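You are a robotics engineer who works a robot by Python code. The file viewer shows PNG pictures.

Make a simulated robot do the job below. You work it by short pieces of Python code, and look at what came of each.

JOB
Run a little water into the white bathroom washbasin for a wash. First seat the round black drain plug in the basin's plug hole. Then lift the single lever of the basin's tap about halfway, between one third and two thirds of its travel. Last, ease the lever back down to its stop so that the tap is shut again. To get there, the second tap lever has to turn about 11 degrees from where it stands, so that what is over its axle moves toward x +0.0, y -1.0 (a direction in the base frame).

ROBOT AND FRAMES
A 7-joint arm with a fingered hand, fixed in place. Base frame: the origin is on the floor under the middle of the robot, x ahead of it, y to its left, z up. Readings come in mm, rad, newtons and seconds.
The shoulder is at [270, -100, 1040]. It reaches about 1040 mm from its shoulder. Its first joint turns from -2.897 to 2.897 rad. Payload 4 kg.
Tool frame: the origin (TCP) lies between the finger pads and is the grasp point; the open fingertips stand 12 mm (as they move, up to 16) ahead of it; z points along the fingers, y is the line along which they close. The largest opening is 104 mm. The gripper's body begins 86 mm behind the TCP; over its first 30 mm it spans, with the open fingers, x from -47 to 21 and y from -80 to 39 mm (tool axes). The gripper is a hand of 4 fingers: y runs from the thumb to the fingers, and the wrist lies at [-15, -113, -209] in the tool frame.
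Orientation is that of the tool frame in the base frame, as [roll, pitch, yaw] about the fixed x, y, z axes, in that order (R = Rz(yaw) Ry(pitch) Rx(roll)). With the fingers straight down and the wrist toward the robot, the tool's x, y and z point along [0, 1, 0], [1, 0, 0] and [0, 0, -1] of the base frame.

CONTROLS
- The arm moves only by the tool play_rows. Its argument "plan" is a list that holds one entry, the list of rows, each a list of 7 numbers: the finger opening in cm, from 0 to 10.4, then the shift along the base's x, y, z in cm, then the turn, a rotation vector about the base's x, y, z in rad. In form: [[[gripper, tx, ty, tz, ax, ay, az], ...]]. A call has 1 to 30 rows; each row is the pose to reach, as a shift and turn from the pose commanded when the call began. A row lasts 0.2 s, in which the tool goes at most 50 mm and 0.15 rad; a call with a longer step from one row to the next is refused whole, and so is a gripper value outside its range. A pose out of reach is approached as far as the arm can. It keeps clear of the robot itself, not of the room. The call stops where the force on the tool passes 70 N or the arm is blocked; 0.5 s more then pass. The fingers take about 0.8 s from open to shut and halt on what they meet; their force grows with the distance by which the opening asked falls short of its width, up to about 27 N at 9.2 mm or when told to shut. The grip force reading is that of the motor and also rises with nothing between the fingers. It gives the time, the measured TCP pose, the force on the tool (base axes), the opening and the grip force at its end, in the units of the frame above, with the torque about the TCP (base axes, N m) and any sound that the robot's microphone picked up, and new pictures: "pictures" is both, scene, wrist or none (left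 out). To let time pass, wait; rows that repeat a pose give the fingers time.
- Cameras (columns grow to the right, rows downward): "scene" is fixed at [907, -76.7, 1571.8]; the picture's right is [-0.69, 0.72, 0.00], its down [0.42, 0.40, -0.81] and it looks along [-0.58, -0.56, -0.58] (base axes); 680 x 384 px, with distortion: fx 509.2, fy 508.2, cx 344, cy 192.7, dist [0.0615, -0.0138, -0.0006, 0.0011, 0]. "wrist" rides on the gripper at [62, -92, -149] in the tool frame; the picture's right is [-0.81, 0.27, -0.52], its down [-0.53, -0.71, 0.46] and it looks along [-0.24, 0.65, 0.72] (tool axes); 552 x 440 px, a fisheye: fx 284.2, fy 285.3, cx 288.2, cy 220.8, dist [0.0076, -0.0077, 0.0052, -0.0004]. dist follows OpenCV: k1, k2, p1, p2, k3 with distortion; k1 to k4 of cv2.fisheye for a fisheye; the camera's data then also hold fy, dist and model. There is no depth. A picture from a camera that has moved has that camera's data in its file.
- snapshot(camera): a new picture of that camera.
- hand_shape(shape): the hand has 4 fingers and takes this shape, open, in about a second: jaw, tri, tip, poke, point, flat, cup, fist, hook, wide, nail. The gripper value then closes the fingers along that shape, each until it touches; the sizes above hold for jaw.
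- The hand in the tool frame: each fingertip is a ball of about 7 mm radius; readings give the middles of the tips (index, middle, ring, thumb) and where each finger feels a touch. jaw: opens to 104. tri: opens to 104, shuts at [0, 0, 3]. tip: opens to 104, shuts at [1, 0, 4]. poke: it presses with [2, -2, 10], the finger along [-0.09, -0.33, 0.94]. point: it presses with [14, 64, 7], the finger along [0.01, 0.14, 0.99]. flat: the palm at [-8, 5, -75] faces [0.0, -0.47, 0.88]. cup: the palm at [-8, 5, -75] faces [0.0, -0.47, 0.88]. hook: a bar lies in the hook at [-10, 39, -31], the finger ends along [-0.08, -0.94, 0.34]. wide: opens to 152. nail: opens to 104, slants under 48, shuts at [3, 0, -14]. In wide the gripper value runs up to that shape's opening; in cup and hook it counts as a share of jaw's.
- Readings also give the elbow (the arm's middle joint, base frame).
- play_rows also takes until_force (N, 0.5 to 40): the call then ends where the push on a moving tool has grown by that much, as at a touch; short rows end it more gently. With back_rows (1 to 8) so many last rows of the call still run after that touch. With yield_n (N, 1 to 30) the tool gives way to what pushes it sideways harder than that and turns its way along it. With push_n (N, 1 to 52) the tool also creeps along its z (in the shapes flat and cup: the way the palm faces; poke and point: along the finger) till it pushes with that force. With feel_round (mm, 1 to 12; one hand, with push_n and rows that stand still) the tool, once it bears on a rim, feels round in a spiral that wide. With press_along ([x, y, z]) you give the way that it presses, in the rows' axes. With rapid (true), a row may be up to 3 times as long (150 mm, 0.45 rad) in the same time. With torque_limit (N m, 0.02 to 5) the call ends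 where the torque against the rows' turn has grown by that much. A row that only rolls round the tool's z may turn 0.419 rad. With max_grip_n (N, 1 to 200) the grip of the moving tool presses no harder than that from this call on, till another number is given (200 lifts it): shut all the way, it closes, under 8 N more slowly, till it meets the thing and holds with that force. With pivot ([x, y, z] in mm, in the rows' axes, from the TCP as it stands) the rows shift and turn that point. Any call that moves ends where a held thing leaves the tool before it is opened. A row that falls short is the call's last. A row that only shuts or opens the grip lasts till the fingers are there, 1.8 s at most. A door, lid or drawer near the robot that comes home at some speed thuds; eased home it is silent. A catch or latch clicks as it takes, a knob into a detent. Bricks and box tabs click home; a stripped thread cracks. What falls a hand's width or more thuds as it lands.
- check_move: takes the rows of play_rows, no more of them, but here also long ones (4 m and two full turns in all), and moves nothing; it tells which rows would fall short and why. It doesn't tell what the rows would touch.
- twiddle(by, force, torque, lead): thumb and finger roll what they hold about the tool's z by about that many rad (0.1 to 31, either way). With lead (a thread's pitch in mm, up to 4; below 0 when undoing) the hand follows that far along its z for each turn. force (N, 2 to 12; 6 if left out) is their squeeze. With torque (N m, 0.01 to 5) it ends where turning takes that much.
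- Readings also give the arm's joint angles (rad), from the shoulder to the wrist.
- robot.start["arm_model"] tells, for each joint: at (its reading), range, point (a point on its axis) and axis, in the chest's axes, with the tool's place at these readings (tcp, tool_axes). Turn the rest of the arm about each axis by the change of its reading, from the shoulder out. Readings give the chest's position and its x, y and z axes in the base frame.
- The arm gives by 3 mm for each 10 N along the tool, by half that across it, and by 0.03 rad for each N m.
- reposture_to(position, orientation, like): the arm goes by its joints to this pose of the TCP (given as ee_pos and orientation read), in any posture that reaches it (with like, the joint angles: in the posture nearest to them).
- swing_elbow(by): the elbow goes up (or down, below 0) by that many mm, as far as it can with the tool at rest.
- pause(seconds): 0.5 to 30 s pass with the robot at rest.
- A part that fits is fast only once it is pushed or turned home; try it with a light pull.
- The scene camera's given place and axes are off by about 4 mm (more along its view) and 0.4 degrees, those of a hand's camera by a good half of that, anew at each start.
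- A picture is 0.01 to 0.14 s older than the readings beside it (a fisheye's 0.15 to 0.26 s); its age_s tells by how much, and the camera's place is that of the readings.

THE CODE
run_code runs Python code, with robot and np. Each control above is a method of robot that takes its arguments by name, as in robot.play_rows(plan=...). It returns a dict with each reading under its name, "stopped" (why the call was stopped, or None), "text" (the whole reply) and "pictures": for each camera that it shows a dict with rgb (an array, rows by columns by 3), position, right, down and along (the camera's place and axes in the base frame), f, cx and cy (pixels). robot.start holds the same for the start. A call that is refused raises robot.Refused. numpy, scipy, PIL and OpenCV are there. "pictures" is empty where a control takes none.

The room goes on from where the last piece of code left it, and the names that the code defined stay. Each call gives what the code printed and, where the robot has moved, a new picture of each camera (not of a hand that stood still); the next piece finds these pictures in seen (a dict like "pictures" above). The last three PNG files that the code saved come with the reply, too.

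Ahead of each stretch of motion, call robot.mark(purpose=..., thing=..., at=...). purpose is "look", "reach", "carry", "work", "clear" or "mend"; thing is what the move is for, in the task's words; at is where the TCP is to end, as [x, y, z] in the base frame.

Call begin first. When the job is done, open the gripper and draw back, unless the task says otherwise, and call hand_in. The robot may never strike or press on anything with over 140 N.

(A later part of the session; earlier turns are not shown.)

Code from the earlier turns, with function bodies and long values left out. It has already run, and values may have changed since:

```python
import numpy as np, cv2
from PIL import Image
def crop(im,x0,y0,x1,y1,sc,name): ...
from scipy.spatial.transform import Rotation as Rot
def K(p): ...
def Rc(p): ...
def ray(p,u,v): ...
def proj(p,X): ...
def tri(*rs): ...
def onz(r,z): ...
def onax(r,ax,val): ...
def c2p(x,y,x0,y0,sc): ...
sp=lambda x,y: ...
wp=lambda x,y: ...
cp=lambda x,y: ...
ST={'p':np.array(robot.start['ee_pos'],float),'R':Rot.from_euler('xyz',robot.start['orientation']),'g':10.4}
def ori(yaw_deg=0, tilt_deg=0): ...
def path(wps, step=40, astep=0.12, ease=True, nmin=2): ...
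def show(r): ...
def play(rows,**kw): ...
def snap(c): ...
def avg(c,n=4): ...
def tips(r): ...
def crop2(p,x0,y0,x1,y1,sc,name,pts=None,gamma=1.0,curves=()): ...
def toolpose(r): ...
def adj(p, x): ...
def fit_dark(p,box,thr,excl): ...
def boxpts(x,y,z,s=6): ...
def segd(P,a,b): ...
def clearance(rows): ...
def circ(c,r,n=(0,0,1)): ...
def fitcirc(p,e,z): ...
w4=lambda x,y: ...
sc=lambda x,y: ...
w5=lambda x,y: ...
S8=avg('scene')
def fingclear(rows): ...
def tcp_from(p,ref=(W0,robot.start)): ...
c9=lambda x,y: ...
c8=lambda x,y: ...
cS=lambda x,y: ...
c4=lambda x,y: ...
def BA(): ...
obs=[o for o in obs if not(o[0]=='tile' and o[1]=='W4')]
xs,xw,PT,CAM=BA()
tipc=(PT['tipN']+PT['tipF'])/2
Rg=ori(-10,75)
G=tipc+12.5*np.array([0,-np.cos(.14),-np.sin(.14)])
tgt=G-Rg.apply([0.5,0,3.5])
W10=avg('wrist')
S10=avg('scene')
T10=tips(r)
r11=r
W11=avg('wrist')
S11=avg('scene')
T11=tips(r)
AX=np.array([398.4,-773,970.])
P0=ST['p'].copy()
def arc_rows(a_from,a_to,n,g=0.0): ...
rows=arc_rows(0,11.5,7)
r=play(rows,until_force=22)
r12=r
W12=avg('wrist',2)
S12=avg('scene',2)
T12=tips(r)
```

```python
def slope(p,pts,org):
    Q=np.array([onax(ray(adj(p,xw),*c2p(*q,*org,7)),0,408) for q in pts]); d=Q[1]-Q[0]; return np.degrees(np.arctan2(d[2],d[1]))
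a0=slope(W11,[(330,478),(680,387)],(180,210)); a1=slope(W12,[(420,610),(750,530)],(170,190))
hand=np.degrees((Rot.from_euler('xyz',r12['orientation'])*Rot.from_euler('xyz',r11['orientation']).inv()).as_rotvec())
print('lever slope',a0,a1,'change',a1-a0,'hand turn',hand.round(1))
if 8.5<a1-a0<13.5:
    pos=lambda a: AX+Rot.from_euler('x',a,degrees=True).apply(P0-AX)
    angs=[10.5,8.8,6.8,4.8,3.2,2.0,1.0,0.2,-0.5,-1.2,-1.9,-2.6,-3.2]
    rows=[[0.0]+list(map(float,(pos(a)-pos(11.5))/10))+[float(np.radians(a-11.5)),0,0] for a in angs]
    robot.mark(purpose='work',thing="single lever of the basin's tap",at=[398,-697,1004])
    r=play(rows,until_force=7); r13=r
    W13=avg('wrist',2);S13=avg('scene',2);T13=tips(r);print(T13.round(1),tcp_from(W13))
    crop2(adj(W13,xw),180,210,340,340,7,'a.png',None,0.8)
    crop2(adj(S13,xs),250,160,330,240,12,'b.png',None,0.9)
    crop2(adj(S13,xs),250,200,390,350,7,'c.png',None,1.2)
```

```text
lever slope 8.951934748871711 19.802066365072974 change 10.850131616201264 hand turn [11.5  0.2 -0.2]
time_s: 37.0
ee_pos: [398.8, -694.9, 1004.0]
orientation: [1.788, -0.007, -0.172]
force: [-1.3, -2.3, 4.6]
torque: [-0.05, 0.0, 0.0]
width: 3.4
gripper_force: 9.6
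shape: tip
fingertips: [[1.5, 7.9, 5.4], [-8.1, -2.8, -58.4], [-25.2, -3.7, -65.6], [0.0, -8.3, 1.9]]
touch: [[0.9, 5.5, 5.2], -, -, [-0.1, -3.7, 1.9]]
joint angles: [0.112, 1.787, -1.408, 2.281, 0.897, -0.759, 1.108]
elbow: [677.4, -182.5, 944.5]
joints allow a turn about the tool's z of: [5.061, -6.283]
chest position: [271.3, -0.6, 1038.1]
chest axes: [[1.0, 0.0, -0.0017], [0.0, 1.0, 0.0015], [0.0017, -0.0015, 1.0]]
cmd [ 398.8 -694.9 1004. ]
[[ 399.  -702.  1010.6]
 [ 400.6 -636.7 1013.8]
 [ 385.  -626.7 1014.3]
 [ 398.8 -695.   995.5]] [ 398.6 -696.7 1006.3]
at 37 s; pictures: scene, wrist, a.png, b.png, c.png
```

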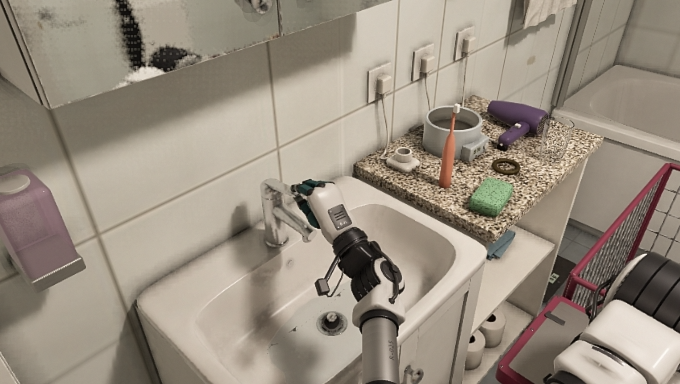

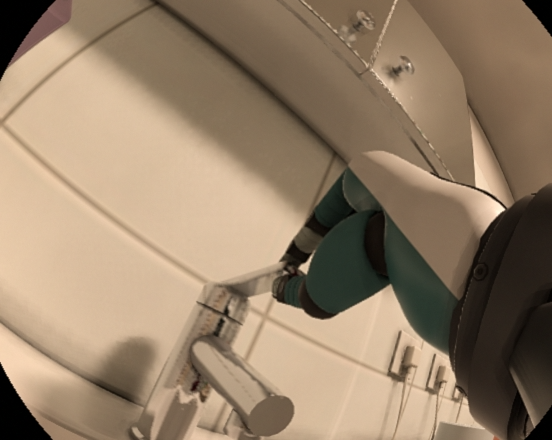

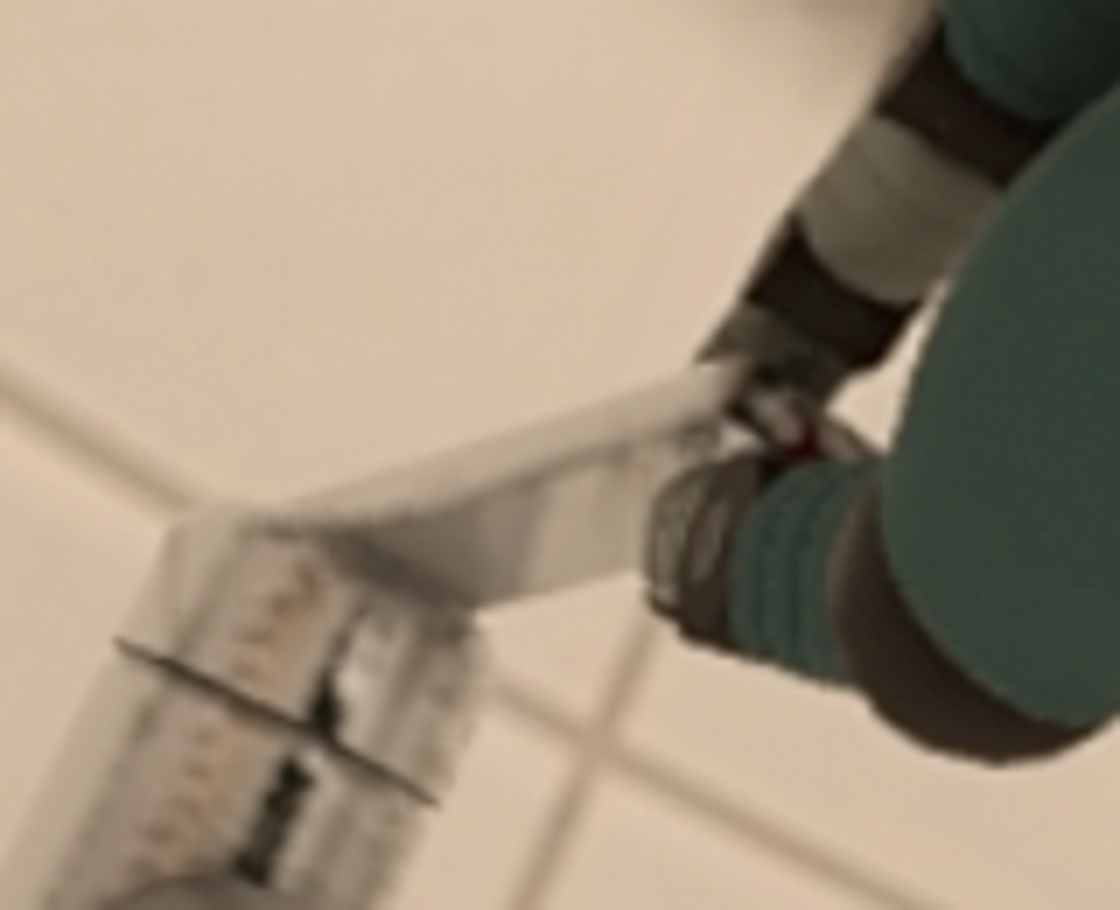

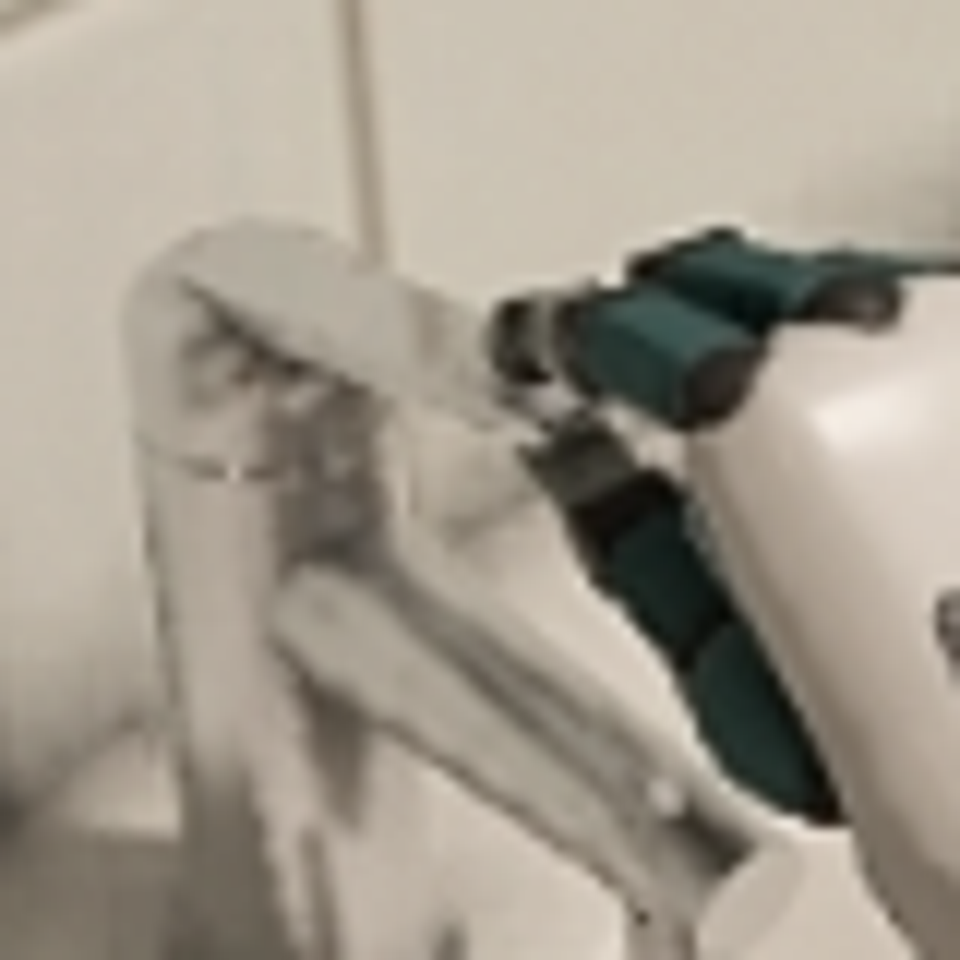

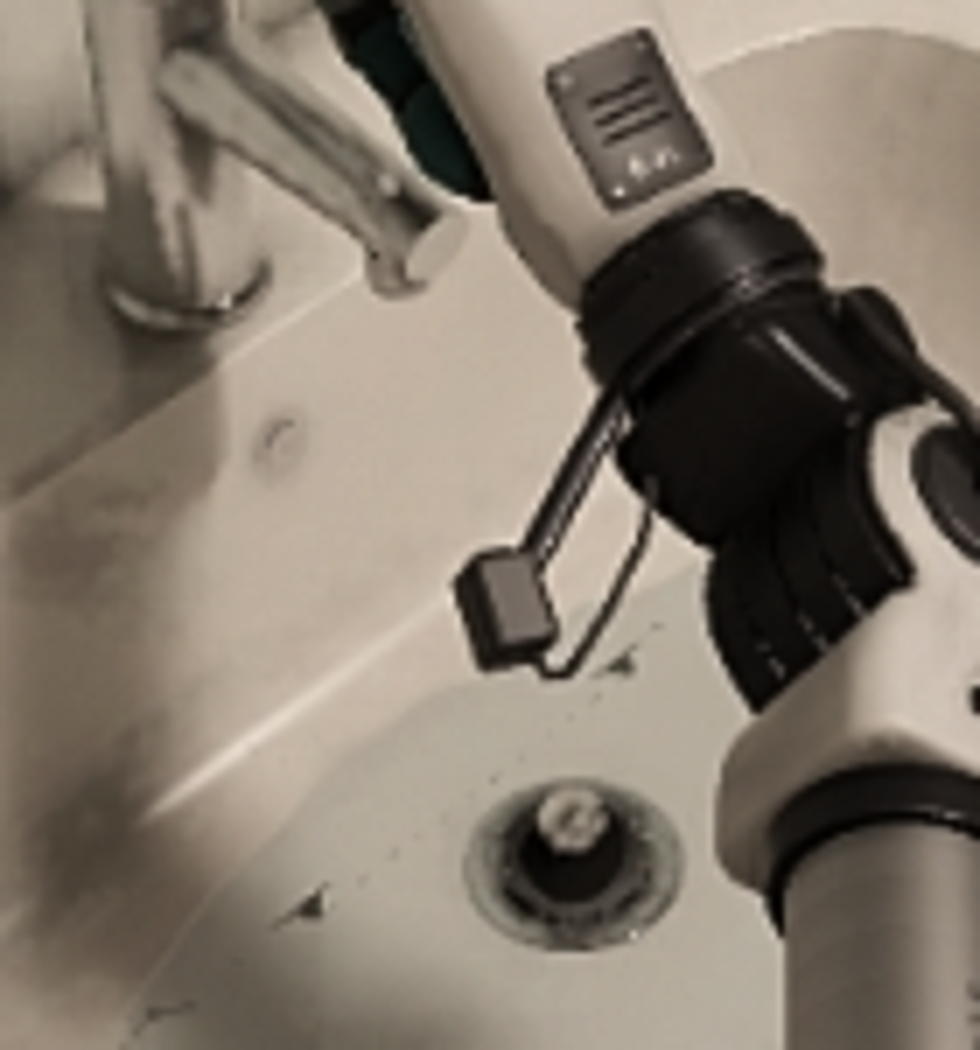

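```python
ST['p']=np.array([398.6,-695,1002.5]); ST['g']=3.2
rows=[[3.2,0,0,0,0,0,0]]+path([((406,-658,1014),ori(-12,75),3.6),((445,-590,1085),ori(-20,62),10.4)],step=26)
print(len(rows),clearance(rows),fingclear(rows)); print(robot.check_move(plan=[rows])['text'])
robot.mark(purpose='clear',thing="single lever of the basin's tap",at=[445,-590,1085])
r=play(rows); r14=r
W14=avg('wrist',2);S14=avg('scene',4)
a=np.array(Image.fromarray(S8['rgb'][170:250,250:330]).resize((640,640),Image.BICUBIC)); b=np.array(Image.fromarray(S14['rgb'][170:250,250:330]).resize((640,640),Image.BICUBIC))
Image.fromarray(np.hstack([a,b])).save('a.png')
Image.fromarray(S14['rgb']).resize((1360,768),Image.BICUBIC).save('b.png')
Image.fromarray(W14['rgb']).resize((1104,880),Image.BICUBIC).save('c.png')
```

```text
8 [14, 23, 48, 71, 95, 119, 143, 152] [20, 24, 37, 50, 69, 92, 117, 128]
every row is in reach
fingertips at the last pose, as now bent (base frame): [[444.0, -598.0, 1091.0], [456.0, -537.0, 1109.0], [442.0, -524.0, 1112.0], [446.0, -587.0, 1077.0]]
time_s: 40.4
ee_pos: [447.1, -590.5, 1084.7]
orientation: [2.054, 0.005, -0.353]
force: [0.0, 0.2, -0.4]
torque: [-0.02, -0.02, 0.01]
width: 98.8
gripper_force: 0.0
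shape: tip
fingertips: [[-0.6, 58.0, 2.1], [-8.2, -4.1, -48.1], [-25.1, -7.1, -54.8], [0.3, -60.1, 1.6]]
joint angles: [-0.274, 1.442, -1.642, 2.423, 0.621, -0.311, 0.822]
elbow: [685.8, -24.7, 1095.7]
joints allow a turn about the tool's z of: [3.316, -6.283]
chest position: [271.5, -0.1, 1038.0]
chest axes: [[1.0, 0.0, -0.0018], [0.0, 1.0, 0.0011], [0.0018, -0.0011, 1.0]]
cmd [ 445. -590. 1085.]
at 40 s; pictures: scene, wrist, a.png, b.png, c.png
```

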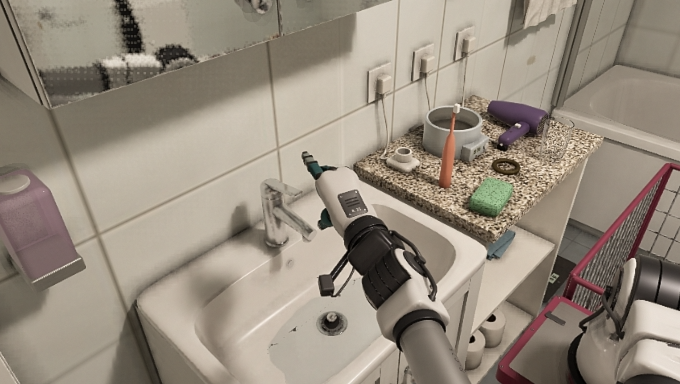

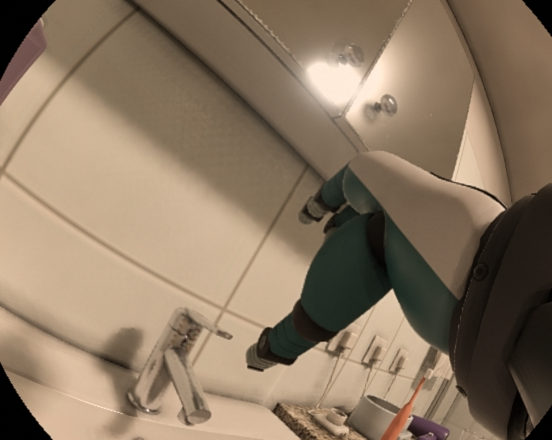

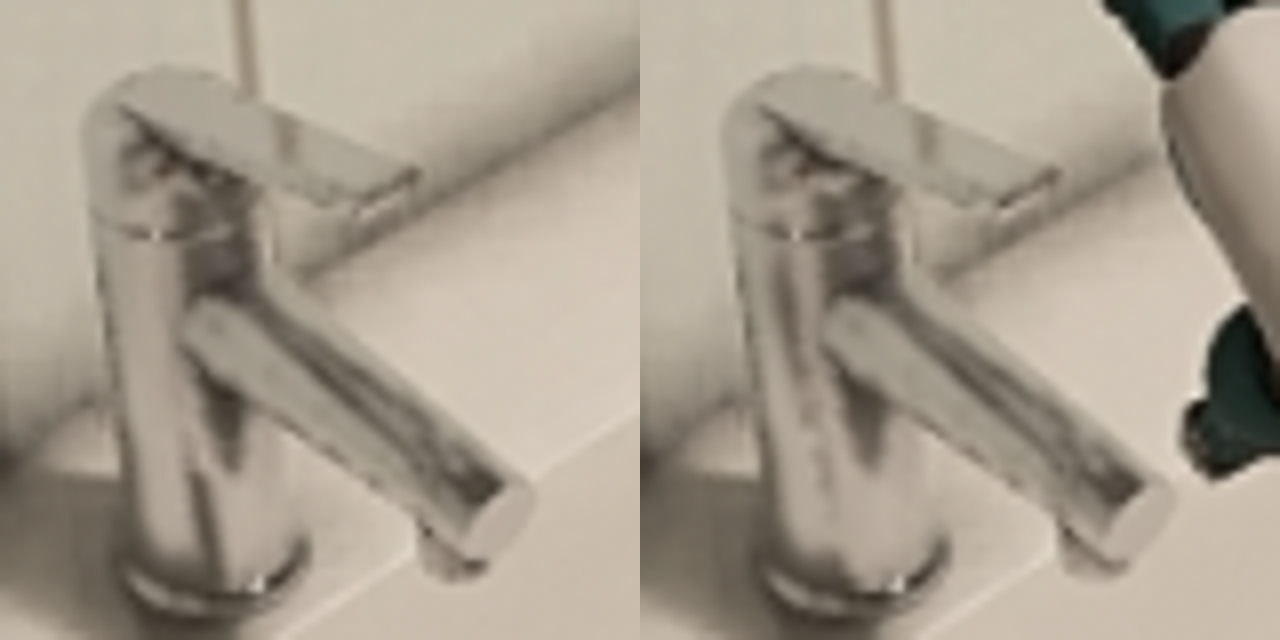

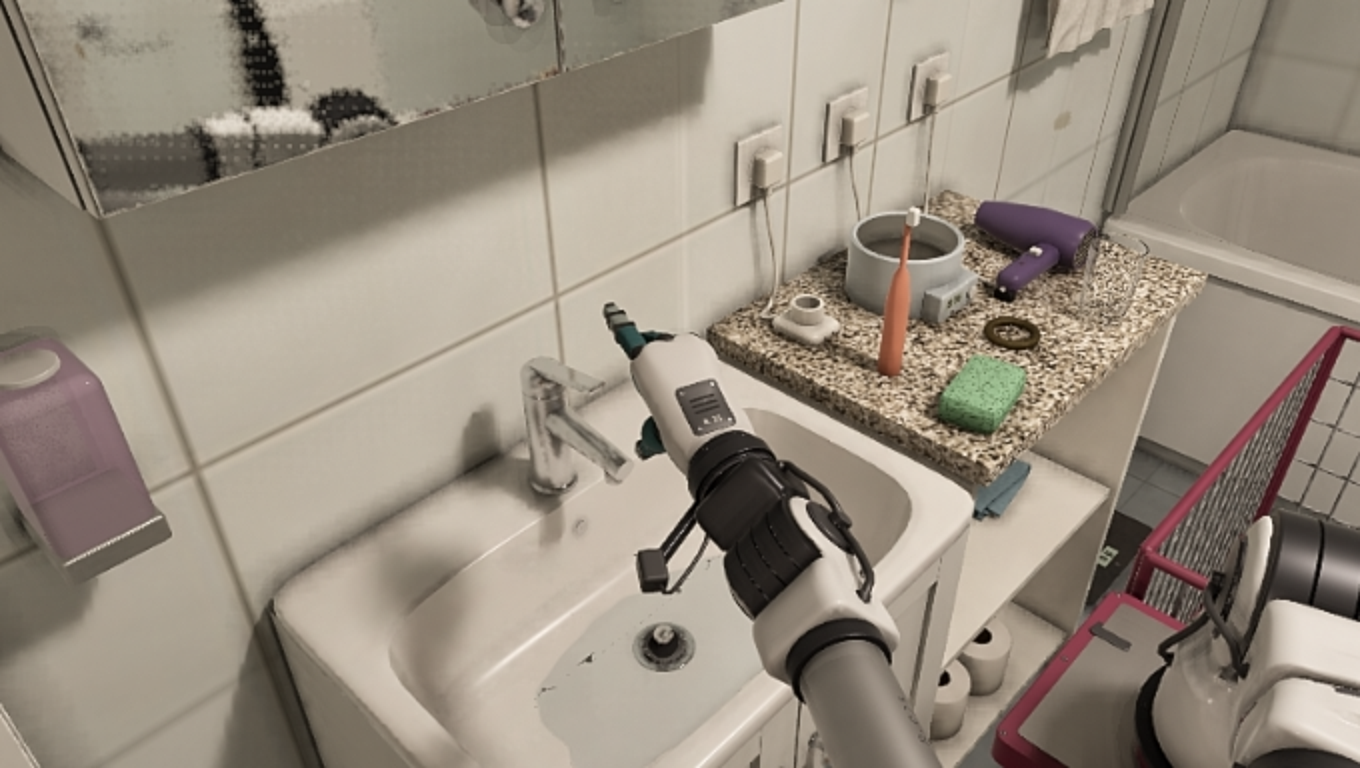

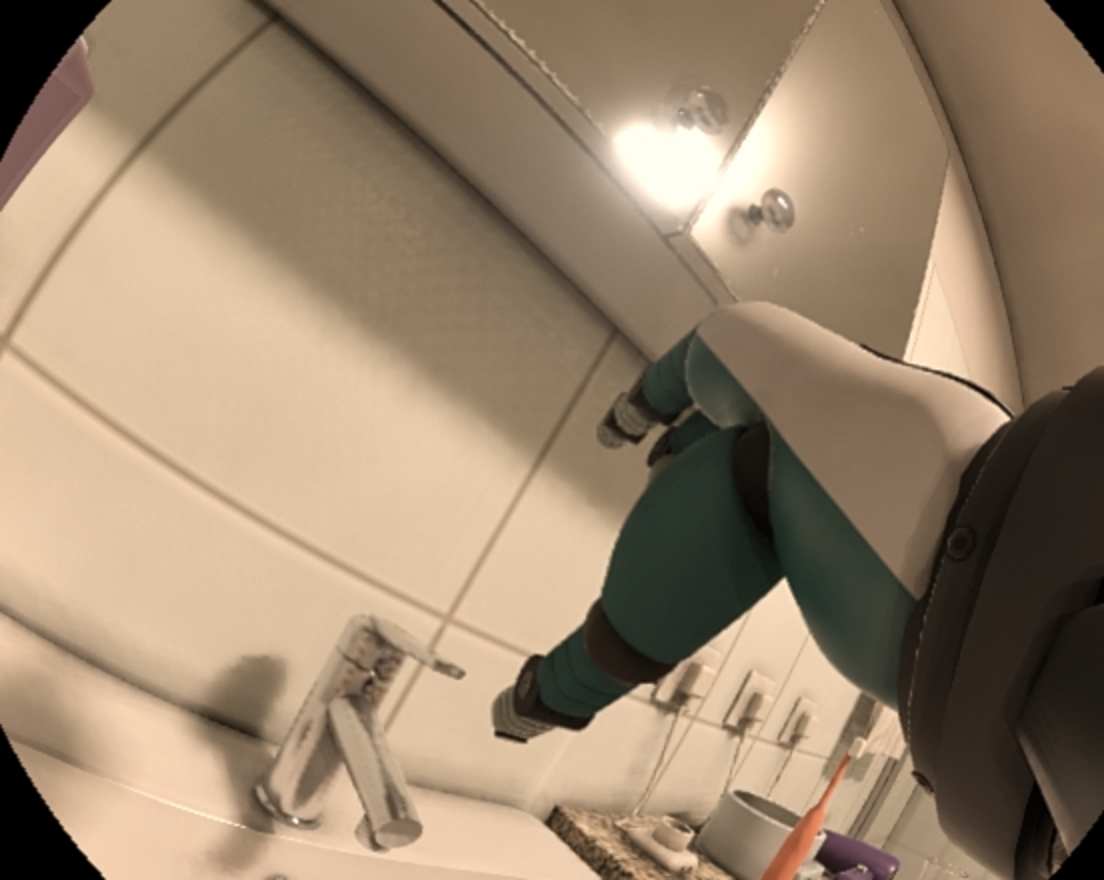

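```python
r=robot.pause(seconds=4); print(r['text'])
S15=avg('scene',4)
f=lambda p: np.array(Image.fromarray((255*(p['rgb'][270:384,250:400]/255.)**1.5).astype(np.uint8)).resize((750,570),Image.BICUBIC))
Image.fromarray(np.hstack([f(S14),f(S15)])).save('a.png')
```

```text
time_s: 44.4
ee_pos: [446.9, -590.2, 1084.9]
orientation: [2.052, 0.004, -0.353]
force: [0.4, 0.3, -0.4]
mean force: [-0.05, 0.03, -0.06]
torque: [0.03, 0.0, -0.02]
width: 103.8
gripper_force: 0.1
shape: tip
fingertips: [[-0.6, 58.0, 2.1], [-8.2, -4.1, -48.1], [-25.1, -7.1, -54.8], [0.3, -60.1, 1.6]]
joint angles: [-0.274, 1.443, -1.642, 2.423, 0.621, -0.312, 0.822]
elbow: [685.8, -24.7, 1095.7]
chest position: [271.5, -0.1, 1038.0]
chest axes: [[1.0, 0.0, -0.0018], [0.0, 1.0, 0.0011], [0.0018, -0.0011, 1.0]]
at 44 s; pictures: scene, wrist, a.png
```

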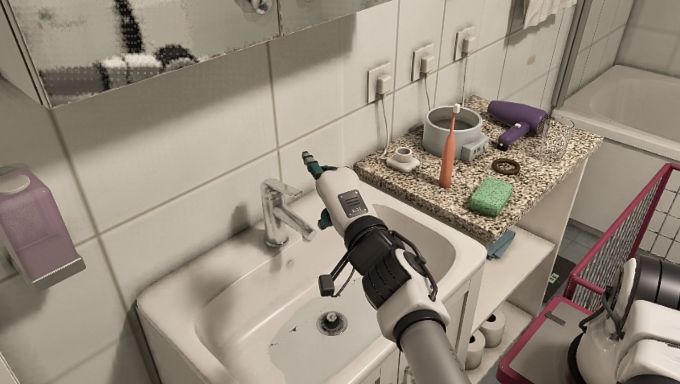

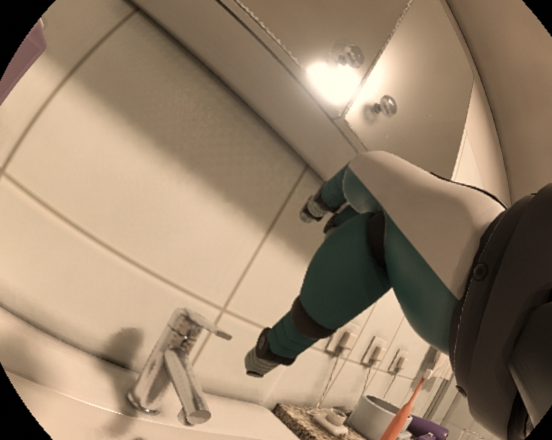

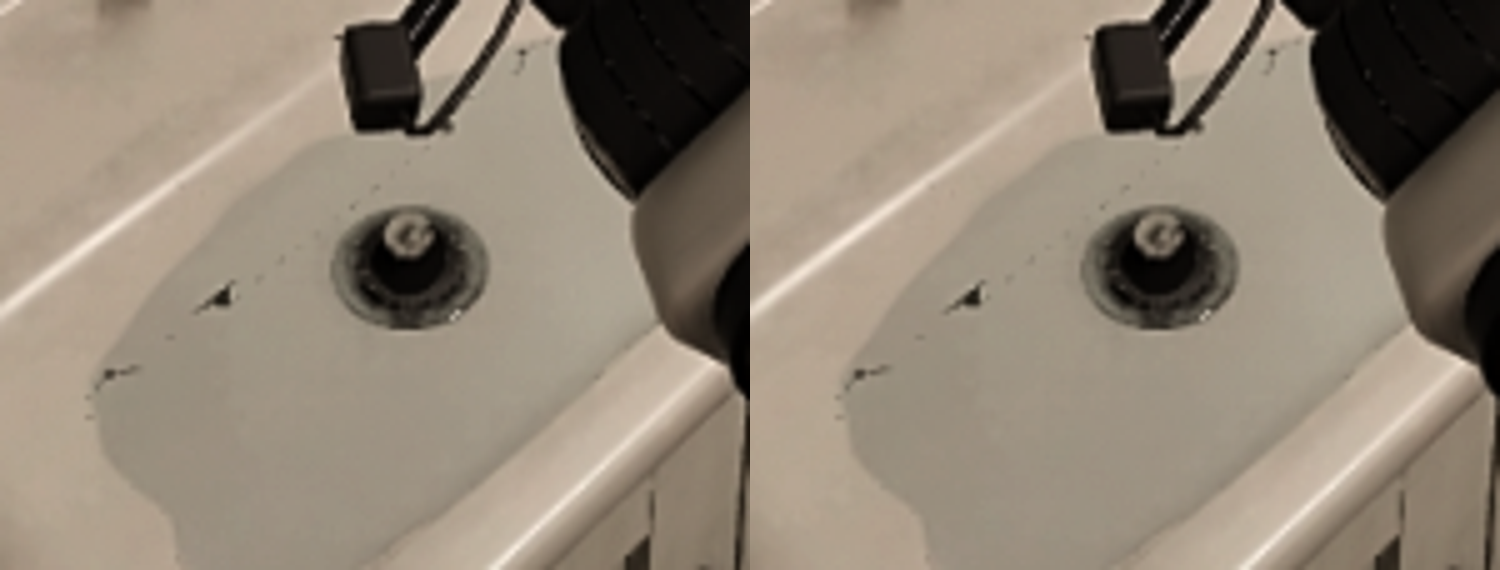

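Request:
hand_in()

```text
Handed in.
```

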